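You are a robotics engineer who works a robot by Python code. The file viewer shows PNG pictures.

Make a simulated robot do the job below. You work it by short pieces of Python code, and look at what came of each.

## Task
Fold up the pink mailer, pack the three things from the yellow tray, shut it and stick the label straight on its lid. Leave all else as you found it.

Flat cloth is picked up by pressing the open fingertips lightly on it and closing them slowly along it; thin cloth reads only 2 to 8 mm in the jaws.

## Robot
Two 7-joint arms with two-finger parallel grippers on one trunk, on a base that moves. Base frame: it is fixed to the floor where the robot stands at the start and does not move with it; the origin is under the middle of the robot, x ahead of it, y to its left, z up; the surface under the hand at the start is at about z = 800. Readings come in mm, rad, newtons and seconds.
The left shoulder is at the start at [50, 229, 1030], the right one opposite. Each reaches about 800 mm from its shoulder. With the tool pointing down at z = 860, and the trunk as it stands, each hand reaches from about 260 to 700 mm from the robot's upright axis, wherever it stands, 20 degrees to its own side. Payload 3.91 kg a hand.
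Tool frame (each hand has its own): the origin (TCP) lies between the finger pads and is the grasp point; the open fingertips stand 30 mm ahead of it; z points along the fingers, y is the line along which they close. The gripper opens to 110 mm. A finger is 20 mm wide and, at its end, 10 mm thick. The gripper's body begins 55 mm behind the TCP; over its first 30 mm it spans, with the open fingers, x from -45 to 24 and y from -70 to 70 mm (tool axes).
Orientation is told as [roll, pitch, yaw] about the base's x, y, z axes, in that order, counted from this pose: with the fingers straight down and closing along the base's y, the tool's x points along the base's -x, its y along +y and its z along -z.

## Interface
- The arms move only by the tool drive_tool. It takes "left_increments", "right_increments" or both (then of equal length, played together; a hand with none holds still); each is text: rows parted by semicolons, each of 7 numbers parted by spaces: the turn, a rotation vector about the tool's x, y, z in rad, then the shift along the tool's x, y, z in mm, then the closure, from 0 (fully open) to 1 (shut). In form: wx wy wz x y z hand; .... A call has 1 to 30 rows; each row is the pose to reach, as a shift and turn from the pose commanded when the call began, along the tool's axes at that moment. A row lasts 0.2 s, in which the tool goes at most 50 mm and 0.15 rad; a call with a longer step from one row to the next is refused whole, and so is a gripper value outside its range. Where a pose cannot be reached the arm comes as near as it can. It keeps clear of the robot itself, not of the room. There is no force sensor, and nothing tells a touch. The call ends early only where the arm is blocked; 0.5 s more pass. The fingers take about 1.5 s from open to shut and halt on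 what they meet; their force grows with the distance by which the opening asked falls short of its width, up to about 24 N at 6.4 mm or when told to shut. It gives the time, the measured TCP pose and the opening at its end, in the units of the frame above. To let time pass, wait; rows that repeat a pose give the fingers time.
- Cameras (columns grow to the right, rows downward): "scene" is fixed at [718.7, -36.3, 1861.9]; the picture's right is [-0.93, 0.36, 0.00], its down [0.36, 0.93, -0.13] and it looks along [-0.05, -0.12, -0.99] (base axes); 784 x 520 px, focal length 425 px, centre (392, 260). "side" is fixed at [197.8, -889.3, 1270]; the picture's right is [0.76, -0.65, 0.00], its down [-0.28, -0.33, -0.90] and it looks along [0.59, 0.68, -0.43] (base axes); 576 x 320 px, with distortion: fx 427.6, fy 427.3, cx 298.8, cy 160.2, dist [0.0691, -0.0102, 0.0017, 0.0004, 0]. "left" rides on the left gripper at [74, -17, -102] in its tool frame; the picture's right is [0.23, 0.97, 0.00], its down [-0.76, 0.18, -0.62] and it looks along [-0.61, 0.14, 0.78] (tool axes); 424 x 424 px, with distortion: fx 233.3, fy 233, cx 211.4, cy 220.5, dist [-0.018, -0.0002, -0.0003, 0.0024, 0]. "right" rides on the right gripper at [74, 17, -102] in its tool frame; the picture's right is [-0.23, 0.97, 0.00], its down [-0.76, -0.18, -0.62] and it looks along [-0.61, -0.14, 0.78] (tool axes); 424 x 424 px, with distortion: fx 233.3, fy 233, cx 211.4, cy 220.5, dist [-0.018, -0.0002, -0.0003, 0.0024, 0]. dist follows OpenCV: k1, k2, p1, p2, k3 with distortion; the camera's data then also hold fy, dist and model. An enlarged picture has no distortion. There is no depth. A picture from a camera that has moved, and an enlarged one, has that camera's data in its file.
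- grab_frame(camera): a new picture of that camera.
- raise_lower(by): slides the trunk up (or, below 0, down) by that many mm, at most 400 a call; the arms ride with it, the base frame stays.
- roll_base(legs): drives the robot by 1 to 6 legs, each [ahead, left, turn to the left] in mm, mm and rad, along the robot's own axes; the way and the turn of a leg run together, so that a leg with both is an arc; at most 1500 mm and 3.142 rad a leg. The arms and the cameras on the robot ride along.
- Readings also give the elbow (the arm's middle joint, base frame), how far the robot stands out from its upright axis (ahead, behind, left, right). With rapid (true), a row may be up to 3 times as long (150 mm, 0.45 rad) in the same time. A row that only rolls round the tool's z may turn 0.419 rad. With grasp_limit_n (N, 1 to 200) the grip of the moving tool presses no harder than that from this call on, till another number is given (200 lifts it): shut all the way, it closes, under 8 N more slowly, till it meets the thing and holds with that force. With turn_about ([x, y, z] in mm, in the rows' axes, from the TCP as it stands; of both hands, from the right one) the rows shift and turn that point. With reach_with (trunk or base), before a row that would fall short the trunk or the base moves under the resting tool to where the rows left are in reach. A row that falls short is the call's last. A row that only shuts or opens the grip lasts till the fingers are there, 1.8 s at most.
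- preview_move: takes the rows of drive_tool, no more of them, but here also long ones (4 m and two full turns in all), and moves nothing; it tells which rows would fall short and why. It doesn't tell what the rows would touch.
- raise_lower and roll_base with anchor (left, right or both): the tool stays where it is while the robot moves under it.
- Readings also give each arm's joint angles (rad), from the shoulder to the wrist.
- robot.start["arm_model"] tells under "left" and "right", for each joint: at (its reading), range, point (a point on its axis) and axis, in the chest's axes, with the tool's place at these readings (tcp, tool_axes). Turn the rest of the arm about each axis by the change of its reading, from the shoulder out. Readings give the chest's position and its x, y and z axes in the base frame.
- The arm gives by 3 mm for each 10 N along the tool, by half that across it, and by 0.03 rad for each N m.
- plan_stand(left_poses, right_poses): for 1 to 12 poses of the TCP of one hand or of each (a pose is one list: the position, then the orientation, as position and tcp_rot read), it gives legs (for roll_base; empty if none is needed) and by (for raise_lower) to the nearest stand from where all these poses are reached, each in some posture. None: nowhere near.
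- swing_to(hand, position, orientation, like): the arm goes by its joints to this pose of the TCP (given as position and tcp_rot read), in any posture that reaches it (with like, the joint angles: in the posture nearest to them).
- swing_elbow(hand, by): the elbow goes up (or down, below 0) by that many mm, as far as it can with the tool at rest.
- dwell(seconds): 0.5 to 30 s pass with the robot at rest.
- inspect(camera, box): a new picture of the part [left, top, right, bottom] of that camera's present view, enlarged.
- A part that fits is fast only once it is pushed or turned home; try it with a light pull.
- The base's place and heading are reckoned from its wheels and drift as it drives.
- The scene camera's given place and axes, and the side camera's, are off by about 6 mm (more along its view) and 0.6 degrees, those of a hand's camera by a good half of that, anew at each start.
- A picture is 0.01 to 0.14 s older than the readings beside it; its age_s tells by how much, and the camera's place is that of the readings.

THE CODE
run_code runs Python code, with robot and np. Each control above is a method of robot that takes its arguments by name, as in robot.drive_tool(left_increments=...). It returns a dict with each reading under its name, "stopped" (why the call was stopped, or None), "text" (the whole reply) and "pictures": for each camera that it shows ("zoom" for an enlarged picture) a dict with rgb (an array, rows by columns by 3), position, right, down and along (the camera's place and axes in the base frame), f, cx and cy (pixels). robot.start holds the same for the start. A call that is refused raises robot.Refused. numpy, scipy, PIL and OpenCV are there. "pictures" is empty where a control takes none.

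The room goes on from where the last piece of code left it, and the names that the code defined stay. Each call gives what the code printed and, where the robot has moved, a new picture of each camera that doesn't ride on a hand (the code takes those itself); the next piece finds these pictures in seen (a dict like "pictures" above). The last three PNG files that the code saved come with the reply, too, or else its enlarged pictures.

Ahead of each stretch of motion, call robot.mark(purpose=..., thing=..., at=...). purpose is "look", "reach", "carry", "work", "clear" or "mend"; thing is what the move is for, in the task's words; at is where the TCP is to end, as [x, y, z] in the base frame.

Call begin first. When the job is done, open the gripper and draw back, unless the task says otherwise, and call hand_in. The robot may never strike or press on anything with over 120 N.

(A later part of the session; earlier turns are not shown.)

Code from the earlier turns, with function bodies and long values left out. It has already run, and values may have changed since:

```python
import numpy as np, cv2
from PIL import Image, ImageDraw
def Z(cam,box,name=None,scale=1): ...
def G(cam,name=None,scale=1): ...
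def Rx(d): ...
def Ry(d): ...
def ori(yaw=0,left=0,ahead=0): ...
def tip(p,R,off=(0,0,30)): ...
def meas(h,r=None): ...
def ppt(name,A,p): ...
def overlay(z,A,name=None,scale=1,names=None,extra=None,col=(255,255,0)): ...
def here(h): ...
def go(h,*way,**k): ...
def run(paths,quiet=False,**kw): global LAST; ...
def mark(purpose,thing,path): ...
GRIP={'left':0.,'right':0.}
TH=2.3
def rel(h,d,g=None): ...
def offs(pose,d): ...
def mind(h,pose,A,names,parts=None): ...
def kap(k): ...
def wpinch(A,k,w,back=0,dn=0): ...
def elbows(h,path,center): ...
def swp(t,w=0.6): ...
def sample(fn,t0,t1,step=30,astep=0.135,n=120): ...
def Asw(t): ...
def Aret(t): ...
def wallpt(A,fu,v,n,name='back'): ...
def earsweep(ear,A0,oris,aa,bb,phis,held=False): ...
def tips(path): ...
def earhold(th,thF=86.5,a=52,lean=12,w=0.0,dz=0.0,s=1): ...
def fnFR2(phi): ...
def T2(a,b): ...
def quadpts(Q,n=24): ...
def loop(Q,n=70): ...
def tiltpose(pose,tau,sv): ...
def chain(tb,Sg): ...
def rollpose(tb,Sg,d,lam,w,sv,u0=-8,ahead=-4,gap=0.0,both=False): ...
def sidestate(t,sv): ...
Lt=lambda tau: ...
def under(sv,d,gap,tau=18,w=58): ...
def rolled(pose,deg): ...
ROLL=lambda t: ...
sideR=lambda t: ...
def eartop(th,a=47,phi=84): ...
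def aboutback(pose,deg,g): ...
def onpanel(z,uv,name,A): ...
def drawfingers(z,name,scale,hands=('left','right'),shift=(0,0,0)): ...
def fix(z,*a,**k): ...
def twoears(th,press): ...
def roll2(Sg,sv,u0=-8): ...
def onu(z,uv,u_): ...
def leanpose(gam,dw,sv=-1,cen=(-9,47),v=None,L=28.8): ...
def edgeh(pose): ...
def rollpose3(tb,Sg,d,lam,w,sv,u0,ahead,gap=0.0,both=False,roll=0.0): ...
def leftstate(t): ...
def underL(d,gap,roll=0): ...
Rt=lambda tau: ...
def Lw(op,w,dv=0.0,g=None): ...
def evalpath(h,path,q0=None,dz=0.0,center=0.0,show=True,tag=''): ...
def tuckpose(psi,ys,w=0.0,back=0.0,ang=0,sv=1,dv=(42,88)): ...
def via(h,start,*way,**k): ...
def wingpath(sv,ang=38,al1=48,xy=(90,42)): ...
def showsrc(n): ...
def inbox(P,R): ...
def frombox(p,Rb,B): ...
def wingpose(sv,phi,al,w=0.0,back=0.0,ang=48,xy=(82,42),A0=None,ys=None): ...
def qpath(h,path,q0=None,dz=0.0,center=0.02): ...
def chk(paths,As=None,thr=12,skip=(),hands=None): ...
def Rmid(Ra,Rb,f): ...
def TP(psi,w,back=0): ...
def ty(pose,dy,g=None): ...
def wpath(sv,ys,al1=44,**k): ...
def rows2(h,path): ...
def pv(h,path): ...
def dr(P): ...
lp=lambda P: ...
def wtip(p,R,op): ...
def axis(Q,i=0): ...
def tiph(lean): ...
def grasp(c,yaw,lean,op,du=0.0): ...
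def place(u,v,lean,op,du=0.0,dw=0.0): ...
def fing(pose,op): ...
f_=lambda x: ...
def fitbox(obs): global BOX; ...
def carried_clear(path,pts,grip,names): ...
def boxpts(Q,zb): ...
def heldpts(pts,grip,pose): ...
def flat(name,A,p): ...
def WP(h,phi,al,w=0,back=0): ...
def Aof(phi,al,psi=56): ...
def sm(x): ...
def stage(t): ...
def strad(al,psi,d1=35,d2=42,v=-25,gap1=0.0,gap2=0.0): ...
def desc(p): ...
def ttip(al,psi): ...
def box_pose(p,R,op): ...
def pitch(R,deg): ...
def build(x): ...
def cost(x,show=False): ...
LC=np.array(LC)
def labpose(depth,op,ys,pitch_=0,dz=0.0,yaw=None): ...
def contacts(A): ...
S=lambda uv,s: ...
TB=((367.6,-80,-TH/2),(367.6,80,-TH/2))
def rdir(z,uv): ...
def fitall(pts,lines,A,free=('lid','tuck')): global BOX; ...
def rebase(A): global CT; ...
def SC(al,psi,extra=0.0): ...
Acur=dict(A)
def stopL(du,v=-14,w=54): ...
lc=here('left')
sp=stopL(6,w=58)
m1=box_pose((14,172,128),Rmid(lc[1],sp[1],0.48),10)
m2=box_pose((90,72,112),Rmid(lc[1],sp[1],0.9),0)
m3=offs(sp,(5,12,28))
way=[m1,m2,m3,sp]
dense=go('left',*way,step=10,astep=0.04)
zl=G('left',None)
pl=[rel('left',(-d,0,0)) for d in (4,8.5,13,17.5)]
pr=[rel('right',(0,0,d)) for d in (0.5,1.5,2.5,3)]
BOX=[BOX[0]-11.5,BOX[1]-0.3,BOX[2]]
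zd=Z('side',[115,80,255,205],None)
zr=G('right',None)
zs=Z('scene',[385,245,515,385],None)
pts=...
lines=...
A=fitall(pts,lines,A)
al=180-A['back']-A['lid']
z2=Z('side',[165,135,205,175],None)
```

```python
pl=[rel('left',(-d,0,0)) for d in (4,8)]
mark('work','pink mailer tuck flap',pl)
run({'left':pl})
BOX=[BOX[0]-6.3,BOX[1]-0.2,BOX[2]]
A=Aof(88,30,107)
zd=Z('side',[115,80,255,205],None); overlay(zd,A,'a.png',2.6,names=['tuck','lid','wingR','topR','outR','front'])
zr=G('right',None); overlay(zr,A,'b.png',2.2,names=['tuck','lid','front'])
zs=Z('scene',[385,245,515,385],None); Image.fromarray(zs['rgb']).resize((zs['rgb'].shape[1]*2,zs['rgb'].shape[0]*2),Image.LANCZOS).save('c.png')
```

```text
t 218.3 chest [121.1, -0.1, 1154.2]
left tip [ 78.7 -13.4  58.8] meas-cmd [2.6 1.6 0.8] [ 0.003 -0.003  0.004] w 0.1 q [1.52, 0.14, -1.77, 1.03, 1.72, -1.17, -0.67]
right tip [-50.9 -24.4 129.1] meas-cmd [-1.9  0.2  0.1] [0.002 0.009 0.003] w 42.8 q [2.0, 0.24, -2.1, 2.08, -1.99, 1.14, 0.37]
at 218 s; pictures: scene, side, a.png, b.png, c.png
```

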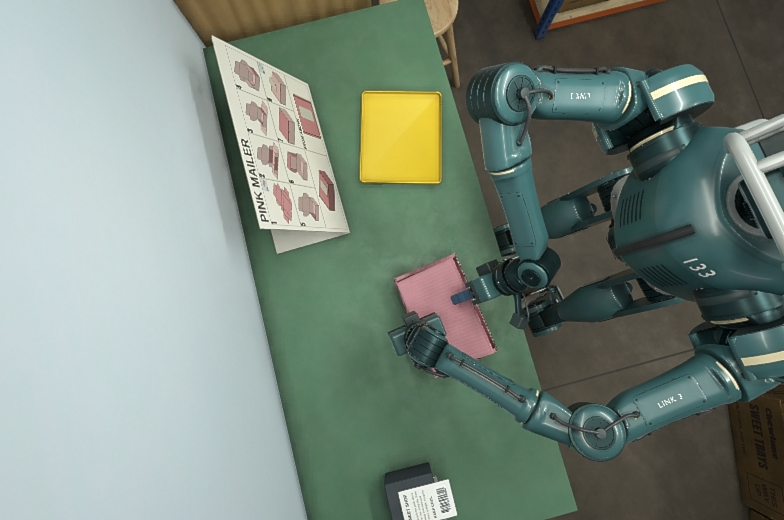

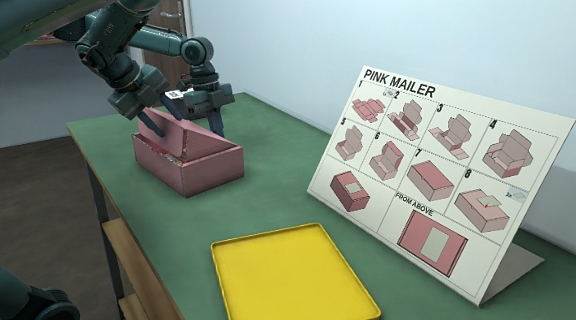

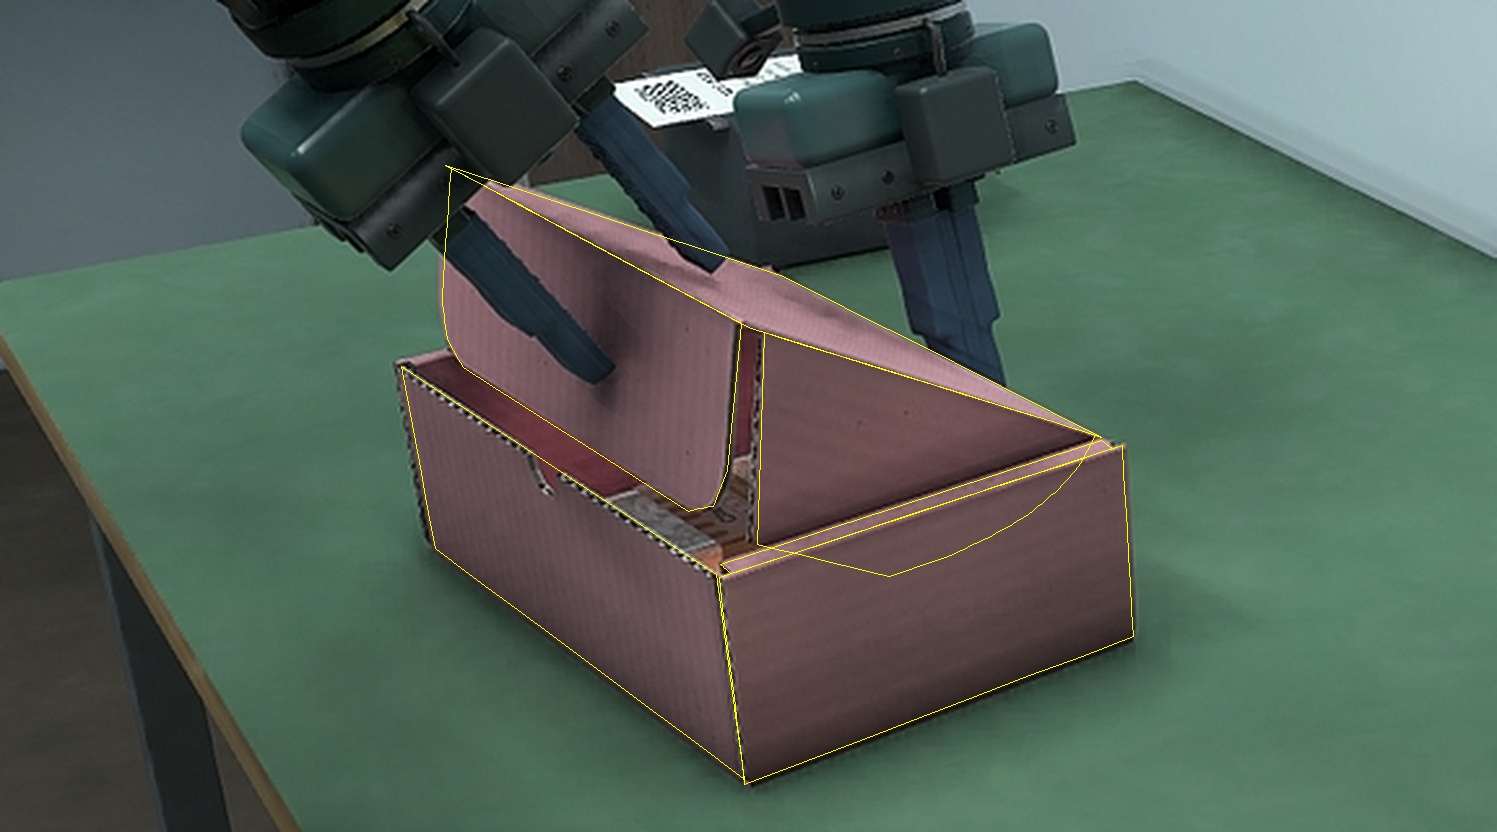

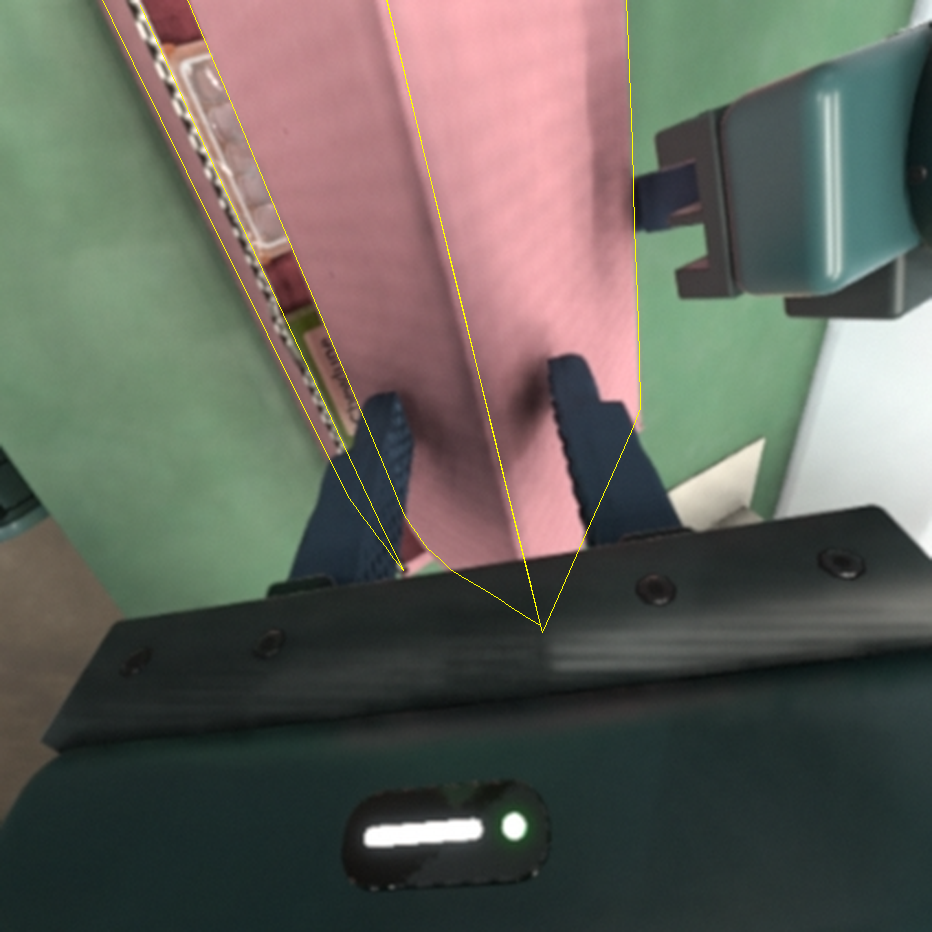

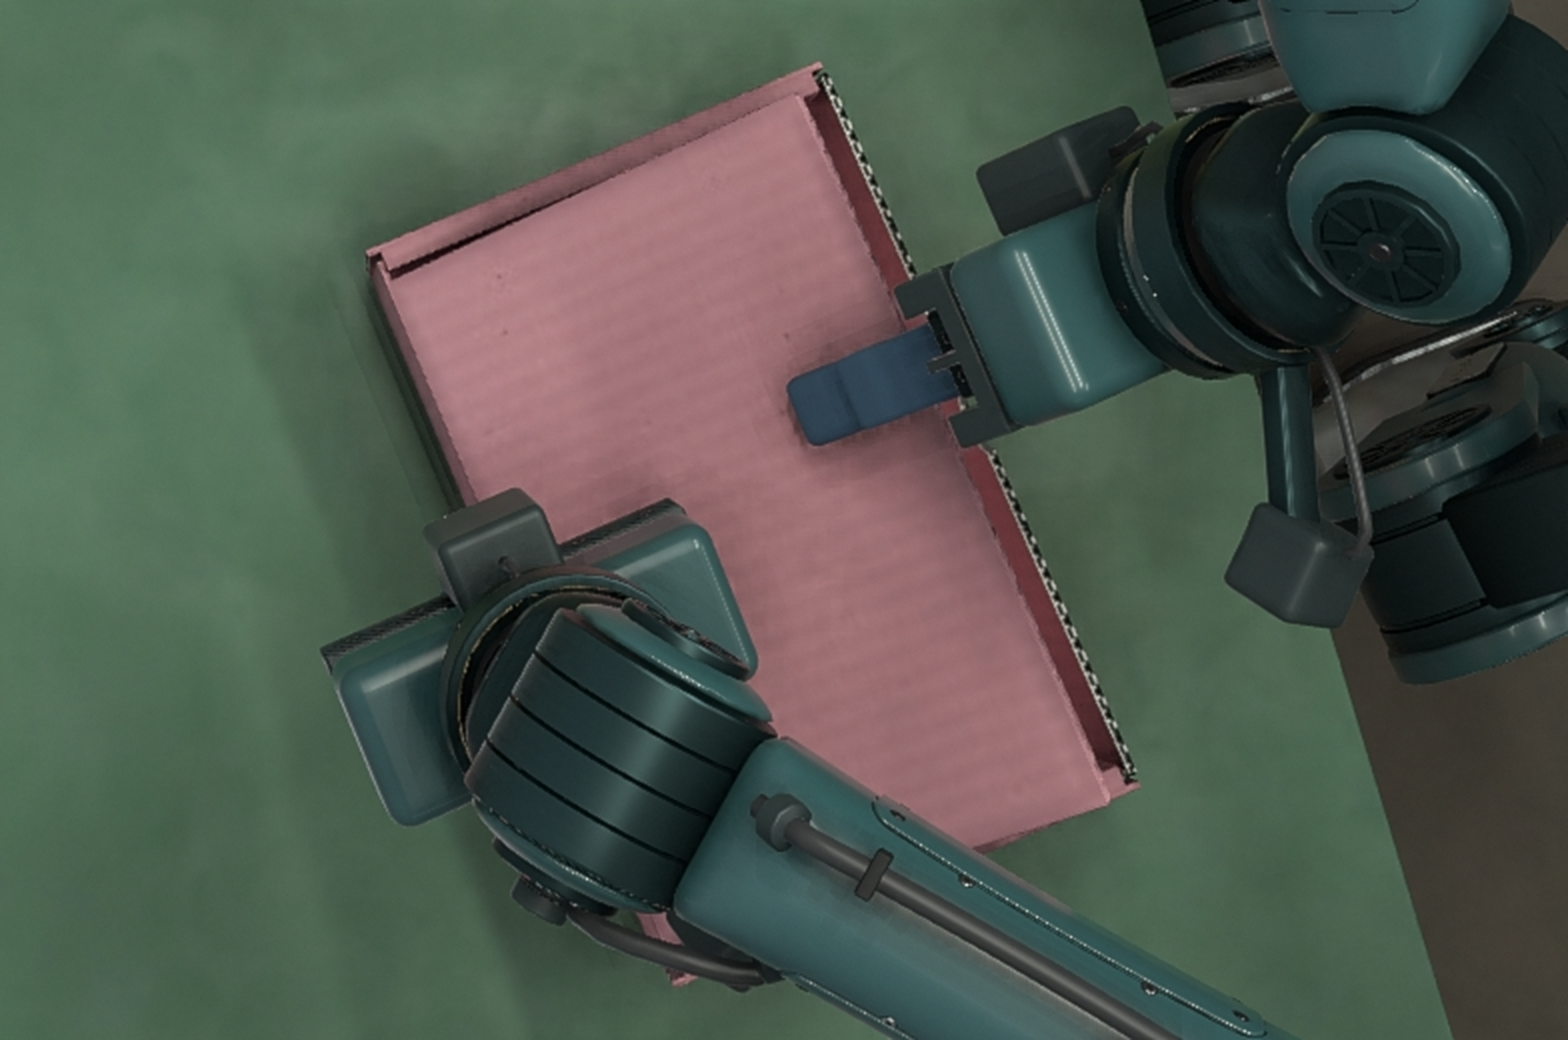

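```python
pts=[(zs,S((365,252),2),None,(78,-123.3,76.5)),(zs,S((675,987),2),None,(78,123.3,76.5)),(zs,S((820,61),2),None,(-78,-123.3,76.5)),(zs,S((1140,786),2),None,(-78,123.3,76.5)),
 (zs,S((802,96),2),'lid',(299,-109.5,-TH/2)),(zs,S((1111,801),2),'lid',(299,109.5,-TH/2)),(zd,S((743,325),2.6),'lid',(299,-109.5,0)),
 (zd,S((722,578),2.6),None,(-78,-123.3,76.5))]
lines=[(zd,S(uv,2.6),'tuck',*TB) for uv in [(470,371),(680,506)]]+[(zr,S(uv,2.2),'tuck',*TB) for uv in [(190,0),(345,378)]]
A=fitall(pts,lines,A); contacts(A)
al=180-A['back']-A['lid']; ps=A['tuck']; print(ttip(al,ps))
dP,dop=rebase(A)
st=[(al-2.2,ps),(al-4.6,ps),(al-7,ps-0.3),(21.3,ps-0.8)]
pr=[(*SC(a,p_)[:2],GRIP['right']) for a,p_ in st]
print([ttip(*s_) for s_ in st],[desc(p) for p in pr],[round(mind('right',p,Aof(88,*s_),['front']),1) for p,s_ in zip(pr,st)])
chk({'right':pr},[Aof(88,*s_) for s_ in st],thr=20)
if ttip(al,ps)[0]>-71:
    mark('work','pink mailer lid',pr)
    run({'right':pr})
A=Aof(88,*st[-1])
zd=Z('side',[115,80,255,205],None); overlay(zd,A,'a.png',2.6,names=['tuck','lid','wingR','topR','outR','front'])
zr=G('right',None); overlay(zr,A,'b.png',2.2,names=['tuck','lid','front'])
```

```text
[607.8   1.8   2. ] alpha 29.9 {'lid': 60.6, 'tuck': 109.0} pts [1.8 1.9 1.4 2.2 2.3 1.9 2.  1.3] lines [ 0.4  0.2  0.2 -0.6]
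top [-25.4 -24.3 140.4] [-27.7 -24.3  -5.2] front [-61.7 -23.9 117.7] [ 33.3 -23.9  -3.4]
[-66.1  82.6]
[array([-66.3,  77.1]), array([-66.2,  71.1]), array([-66.3,  65.2]), array([-66.5,  61.2])] ['lean 34 op 42.5 top [-26.  136.3] front [-61.2 112.4]', 'lean 37 op 42.5 top [-28.5 131.8] front [-62.6 106.5]', 'lean 39 op 42.5 top [-30.8 127.3] front [-63.9 100.6]', 'lean 40 op 42.5 top [-32.2 124.1] front [-64.7  96.7]'] [np.float64(30.6), np.float64(24.3), np.float64(18.0), np.float64(14.0)]
reach {'right': (np.float64(0.37), 'j4', 3)}
{'right fing front': (14.0, 3), 'right fing lid': (4.4, 3), 'right fing tuck': (0.2, 3)}
t 219.6 chest [121.2, 0.0, 1154.9]
left tip [ 85.6 -13.6  58.7] meas-cmd [2.2 1.  0.7] [ 0.004 -0.002  0.004] w 0.1 q [1.51, 0.14, -1.77, 1.03, 1.72, -1.17, -0.67]
right tip [-48.5 -23.6 112.4] meas-cmd [-0.1  0.6  1.9] [ 0.002 -0.001  0.002] w 43.4 q [1.95, 0.18, -2.18, 2.15, -2.25, 1.22, 0.59]
at 220 s; pictures: scene, side, a.png, b.png
```

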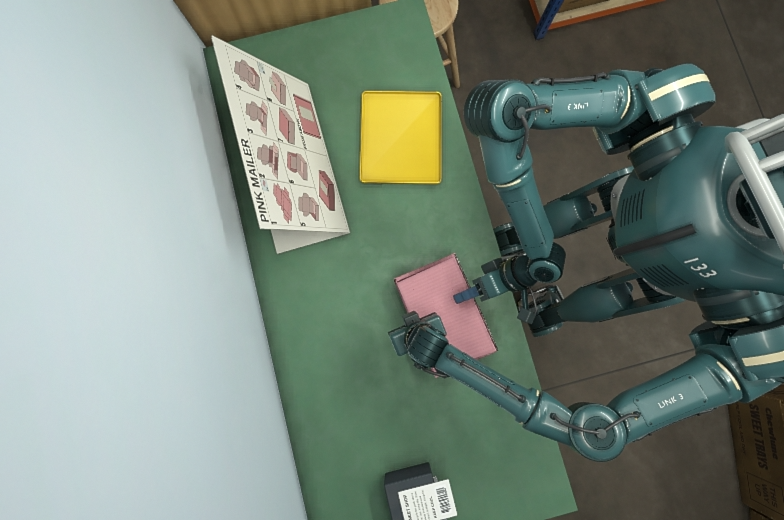

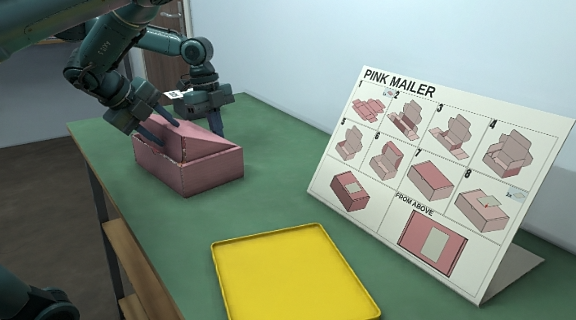

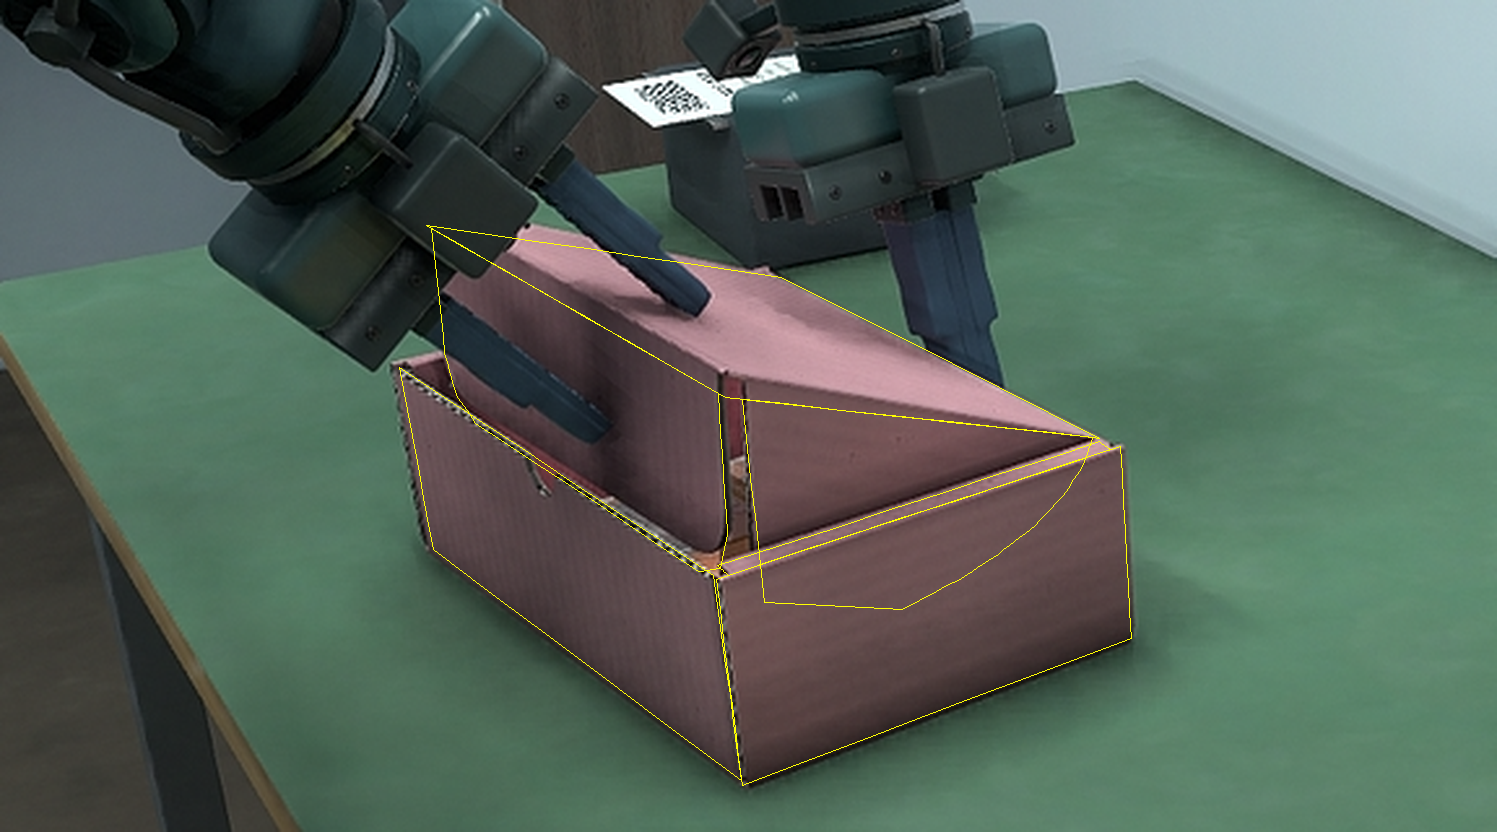

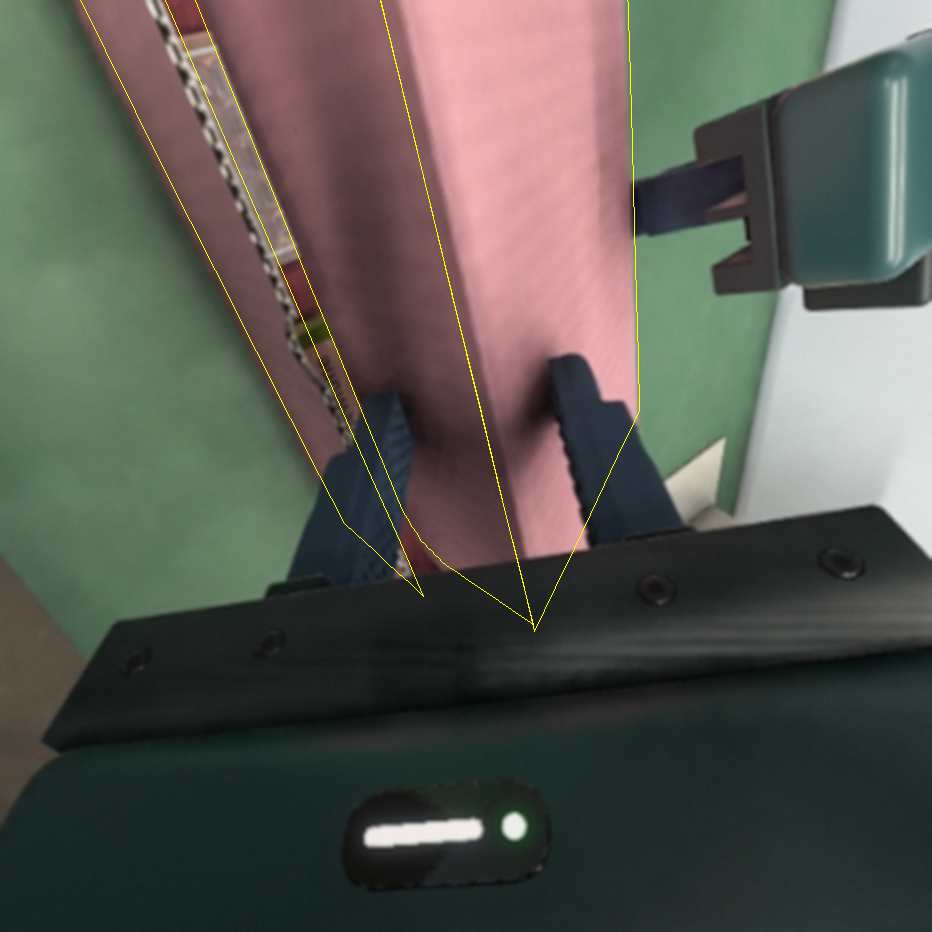

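```python
pts=[(zd,S((726,373),2.6),'lid',(299,-109.5,0)),(zd,S((720,578),2.6),None,(-78,-123.3,76.5)),(zd,S((1124,446),2.6),None,(78,-123.3,76.5)),(zd,S((391,363),2.6),None,(-78,123.3,76.5))]
lines=[(zd,S(uv,2.6),'tuck',*TB) for uv in [(490,420),(700,551)]]+[(zr,S(uv,2.2),'tuck',*TB) for uv in [(196,0),(345,365)]]+[(zr,S(uv,2.2),'lid',(299,-100,-1),(299,100,-1)) for uv in [(399,0),(526,555)]]
Bk=list(BOX); A=fitall(pts,lines,A); contacts(A); BOX=[607.6,1.8,2.0]
al=180-A['back']-A['lid']; print(ttip(al,A['tuck']))
dP,dop=rebase(A); print(CT,dP)
def topf(al,lean,op,dw=0.0,d1=None):
    P1=ppt('lid',Aof(88,al,90),np.array([[299-(d1 or CT['d1']),CT['v'],-TH/2-0.8]]))[0]+[0,0,dw]
    a=np.radians(lean); y=np.array([np.cos(a),0,np.sin(a)]); x=np.array([0,1.,0])
    return (*tip(P1-y*op/2,np.c_[x,y,np.cross(x,y)]),1-op/110)
seq=[(21.5,42,42.5),(19.8,36,50),(17.5,29,57),(14,22,62),(9.5,16,62),(5,12,62),(1.5,10,62),(-0.8,10,62)]
pr=[topf(*s_,dw=-2.0) for s_ in seq]; print([desc(p) for p in [here('right')]+pr])
print([round(mind('right',p,Aof(88,s_[0],100),['front']),1) for p,s_ in zip(pr,seq)])
lc=here('left'); lpre=labpose(-28,24,1)
u1=offs(lc,(7,4,44))
m1=box_pose((80,110,128),Rmid(lc[1],lpre[1],0.28),8)
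m2=box_pose((72,265,112),Rmid(lc[1],lpre[1],0.72),20)
way=[offs(lc,(5,0,10)),u1,m1,m2,lpre]
pl=[lc]*3+go('left',*way,step=44,astep=0.135); print(len(pl)); tips(pl)
As=[Aof(88,s_[0],100) for s_ in seq]+[Aof(88,0,90)]*(len(pl)-len(seq))
chk({'left':pl,'right':pr},As,thr=30)
pv('left',pl+[labpose(16,24,1)])
```

```text
[606.9   3.    2.3] alpha 23.4 {'lid': 67.1, 'tuck': 110.0} pts [2.5 1.  0.1 2.3] lines [ 0.7  2.1 -1.1 -1.  -1.7 -2.1]
top [-31.3 -24.7 126.4] [-29.2 -24.7  -3.6] front [-64.4 -24.6  98.4] [ 36.5 -24.6  -2.7]
[-64.7  66.3]
{'d1': np.float64(28.723260132949576), 'd2': np.float64(36.55255996422983), 'v': np.float64(-23.666902456511643), 'gap1': np.float64(2.265781018927305), 'gap2': np.float64(2.1253367892091846)} [ 0.105 -0.611 -1.931]
['lean 40 op 42.5 top [-32.1 124.1] front [-64.6  96.7]', 'lean 42 op 42.5 top [-34.  119.4] front [-65.6  91. ]', 'lean 36 op 50.0 top [-35.3 116.1] front [-75.7  86.7]', 'lean 29 op 57.0 top [-36.9 111.6] front [-86.8  84. ]', 'lean 22 op 62.0 top [-39.  104.6] front [-96.5  81.4]', 'lean 16 op 62.0 top [-41.1  95.4] front [-100.7   78.3]', 'lean 12 op 62.0 top [-42.4  86.1] front [-103.    73.2]', 'lean 10 op 62.0 top [-42.9  78.8] front [-104.    68.1]', 'lean 10 op 62.0 top [-43.  74.] front [-104.1   63.3]']
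[np.float64(8.1), np.float64(7.0), np.float64(11.7), np.float64(19.3), np.float64(22.9), np.float64(25.1), np.float64(26.1), np.float64(26.3)]
17
[[83, -15, 58], [83, -15, 58], [83, -15, 58], [90, -13, 89], [91, -5, 108], [89, 24, 117], [84, 67, 124], [80, 109, 128], [78, 142, 128], [75, 173, 126], [72, 203, 122], [71, 233, 117], [72, 264, 112], [78, 294, 105], [90, 324, 95], [103, 351, 84], [117, 374, 74]]
reach {'left': (np.float64(0.42), 'j4', 11), 'right': (np.float64(0.36), 'j4', 0)}
{'left fing back': (-0.7, 2), 'left fing lid': (-1.1, 2), 'left fing disp': (29.1, 16), 'left body table': (12.2, 16), 'left wrist table': (16.2, 16), 'left arm table': (26.1, 16), 'right fing front': (7.0, 1), 'right fing lid': (-1.1, 16), 'right fing tuck': (-1.1, 0)}
every row is in reach
at 220 s; pictures: scene, side
```

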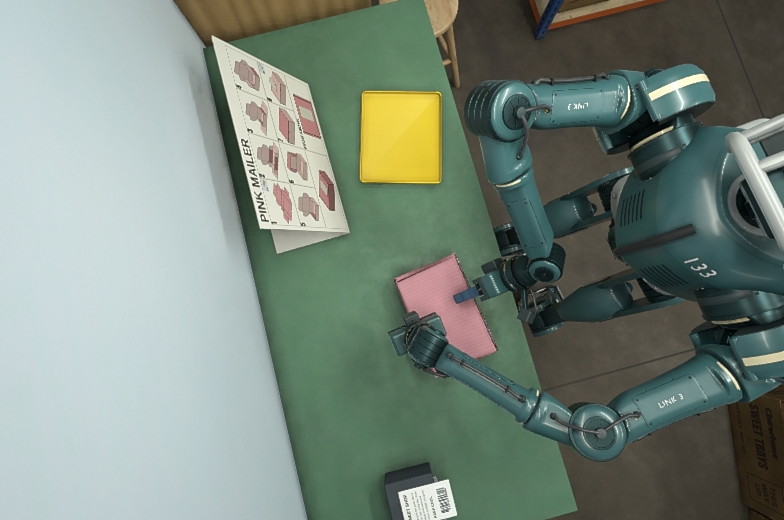

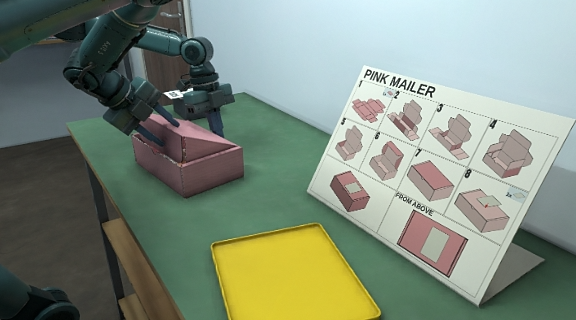

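```python
b0=offs(lc,(6,0,1))
pl=[lc]*2+[offs(lc,(2.5,0,0)),b0]+via('left',b0,u1,m1,m2,lpre,step=44,astep=0.135); tips(pl)
mark('work','pink mailer lid',pr)
run({'left':pl,'right':pr})
A=Aof(88,0,90)
zd=Z('side',[115,90,255,205],None); overlay(zd,A,'a.png',2.6,names=['lid','topR','outR','front'])
zr=G('right',None); overlay(zr,A,'b.png',2.2,names=['lid','front'])
zl=G('left','c.png',2.2)
```

```text
[[83, -15, 58], [83, -15, 58], [86, -15, 58], [89, -15, 59], [90, -13, 93], [91, -4, 108], [89, 25, 117], [84, 68, 124], [80, 110, 128], [78, 143, 128], [74, 174, 126], [72, 204, 122], [71, 234, 117], [72, 264, 112], [78, 295, 105], [90, 324, 95], [104, 351, 84], [117, 374, 74]]
t 223.6 chest [120.7, 0.0, 1152.5]
left tip [115.2 375.5  74.7] meas-cmd [-1.5  0.9  0.7] [0.004 0.007 0.003] w 23.7 q [1.06, 1.16, -1.84, 1.57, -1.25, -0.81, 1.14]
right tip [-75.3 -23.1  70.1] meas-cmd [-1.7  0.7  1.5] [-0.002  0.001  0.001] w 62.1 q [1.86, 0.24, -2.1, 1.89, -1.62, 1.06, 0.02]
at 224 s; pictures: scene, side, a.png, b.png, c.png
```

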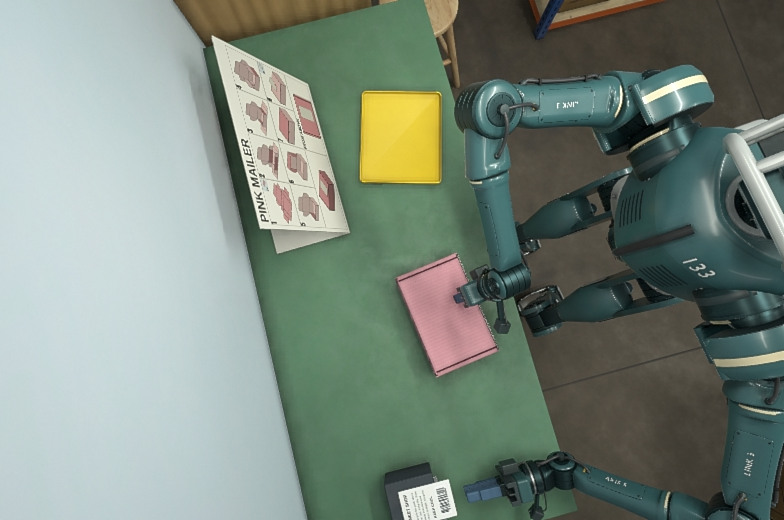

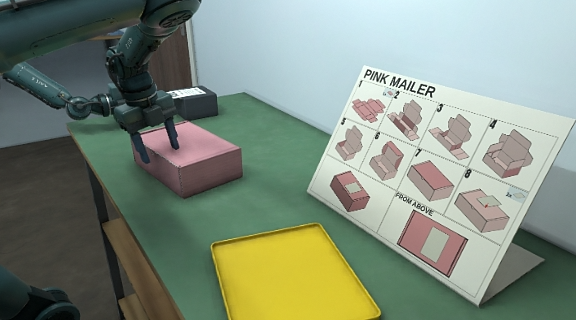

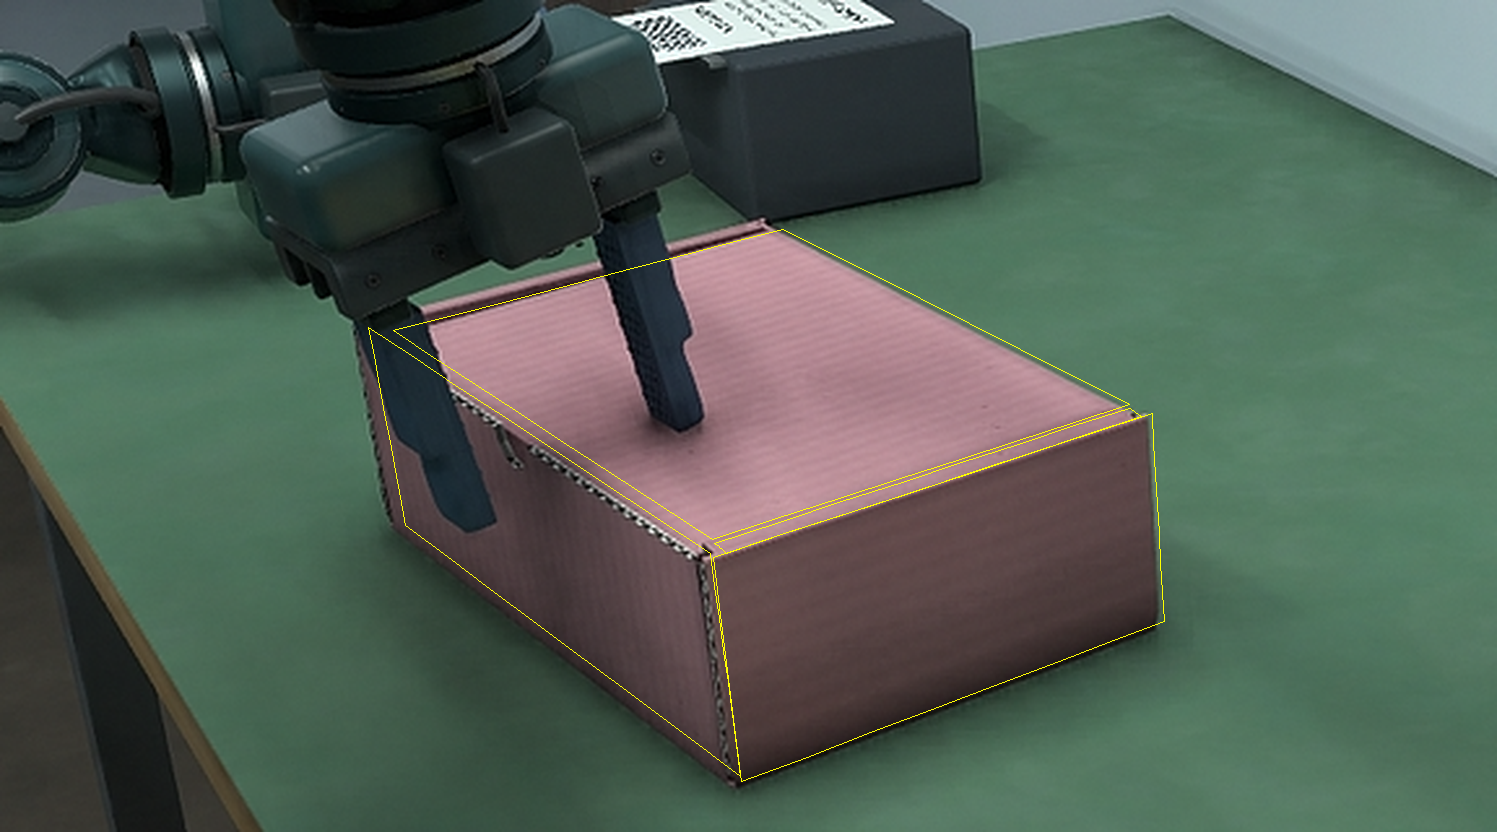

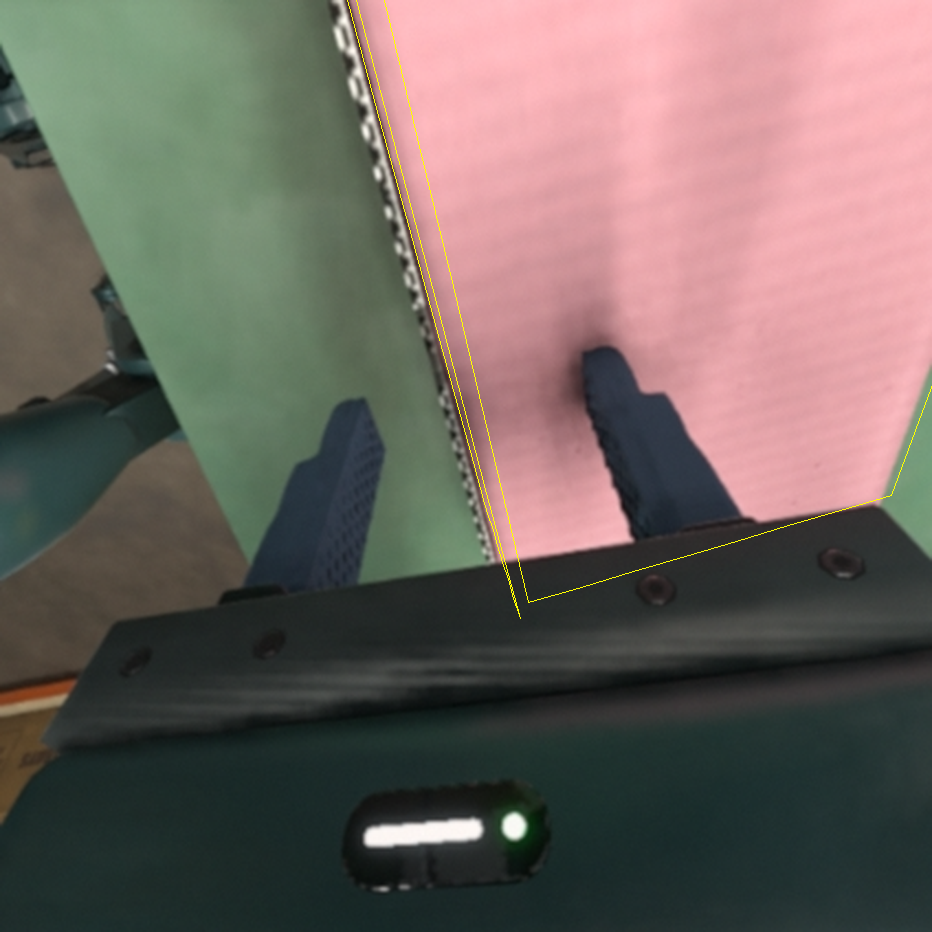

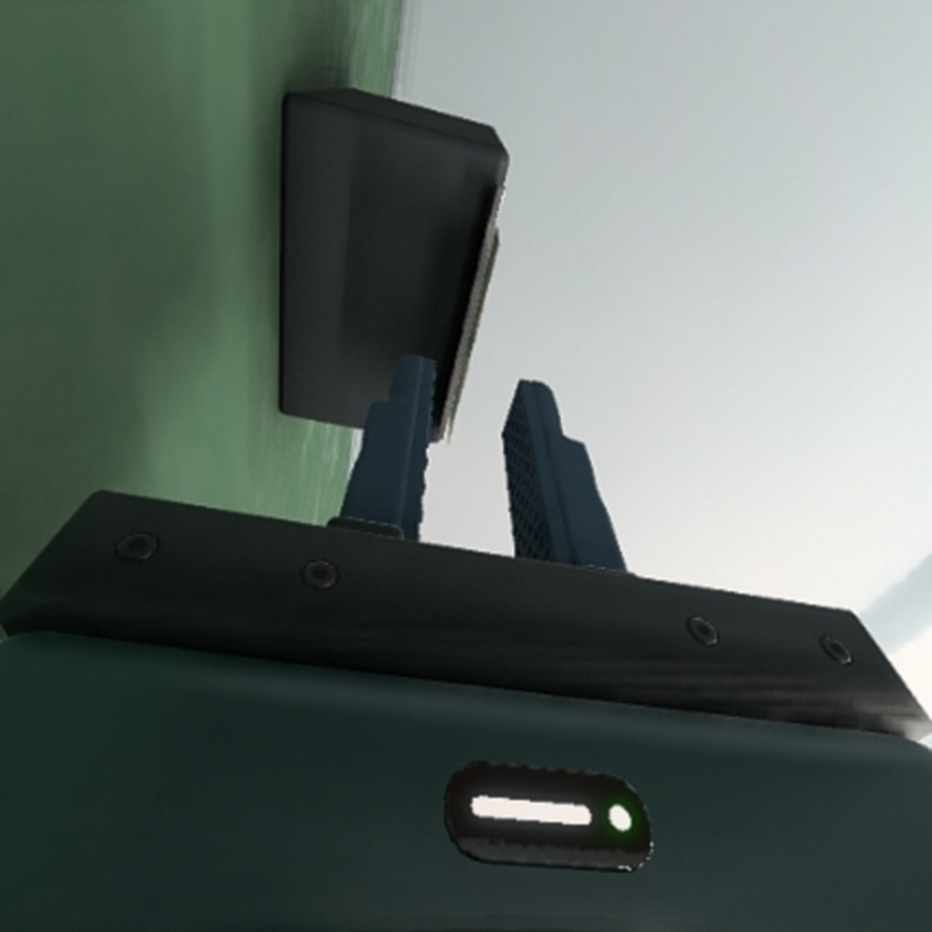

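```python
z1=Z('left',[170,85,290,215],None)
LC4=np.array([LC[0],LC[1],LC[1]+LC[2]-LC[0],LC[2]])
overlay(z1,A,'a.png',3,names=['floor'],extra=[lp(LC4)])
Image.fromarray(z1['rgb']).resize((1272,1272),Image.LANCZOS).save('b.png')
zs2=Z('scene',[400,455,520,520],None); overlay(zs2,A,'c.png',2,names=['floor'],extra=[lp(LC4)]+fing(meas('left'),23.7))
```

```text
at 224 s; pictures: a.png, b.png, c.png
```

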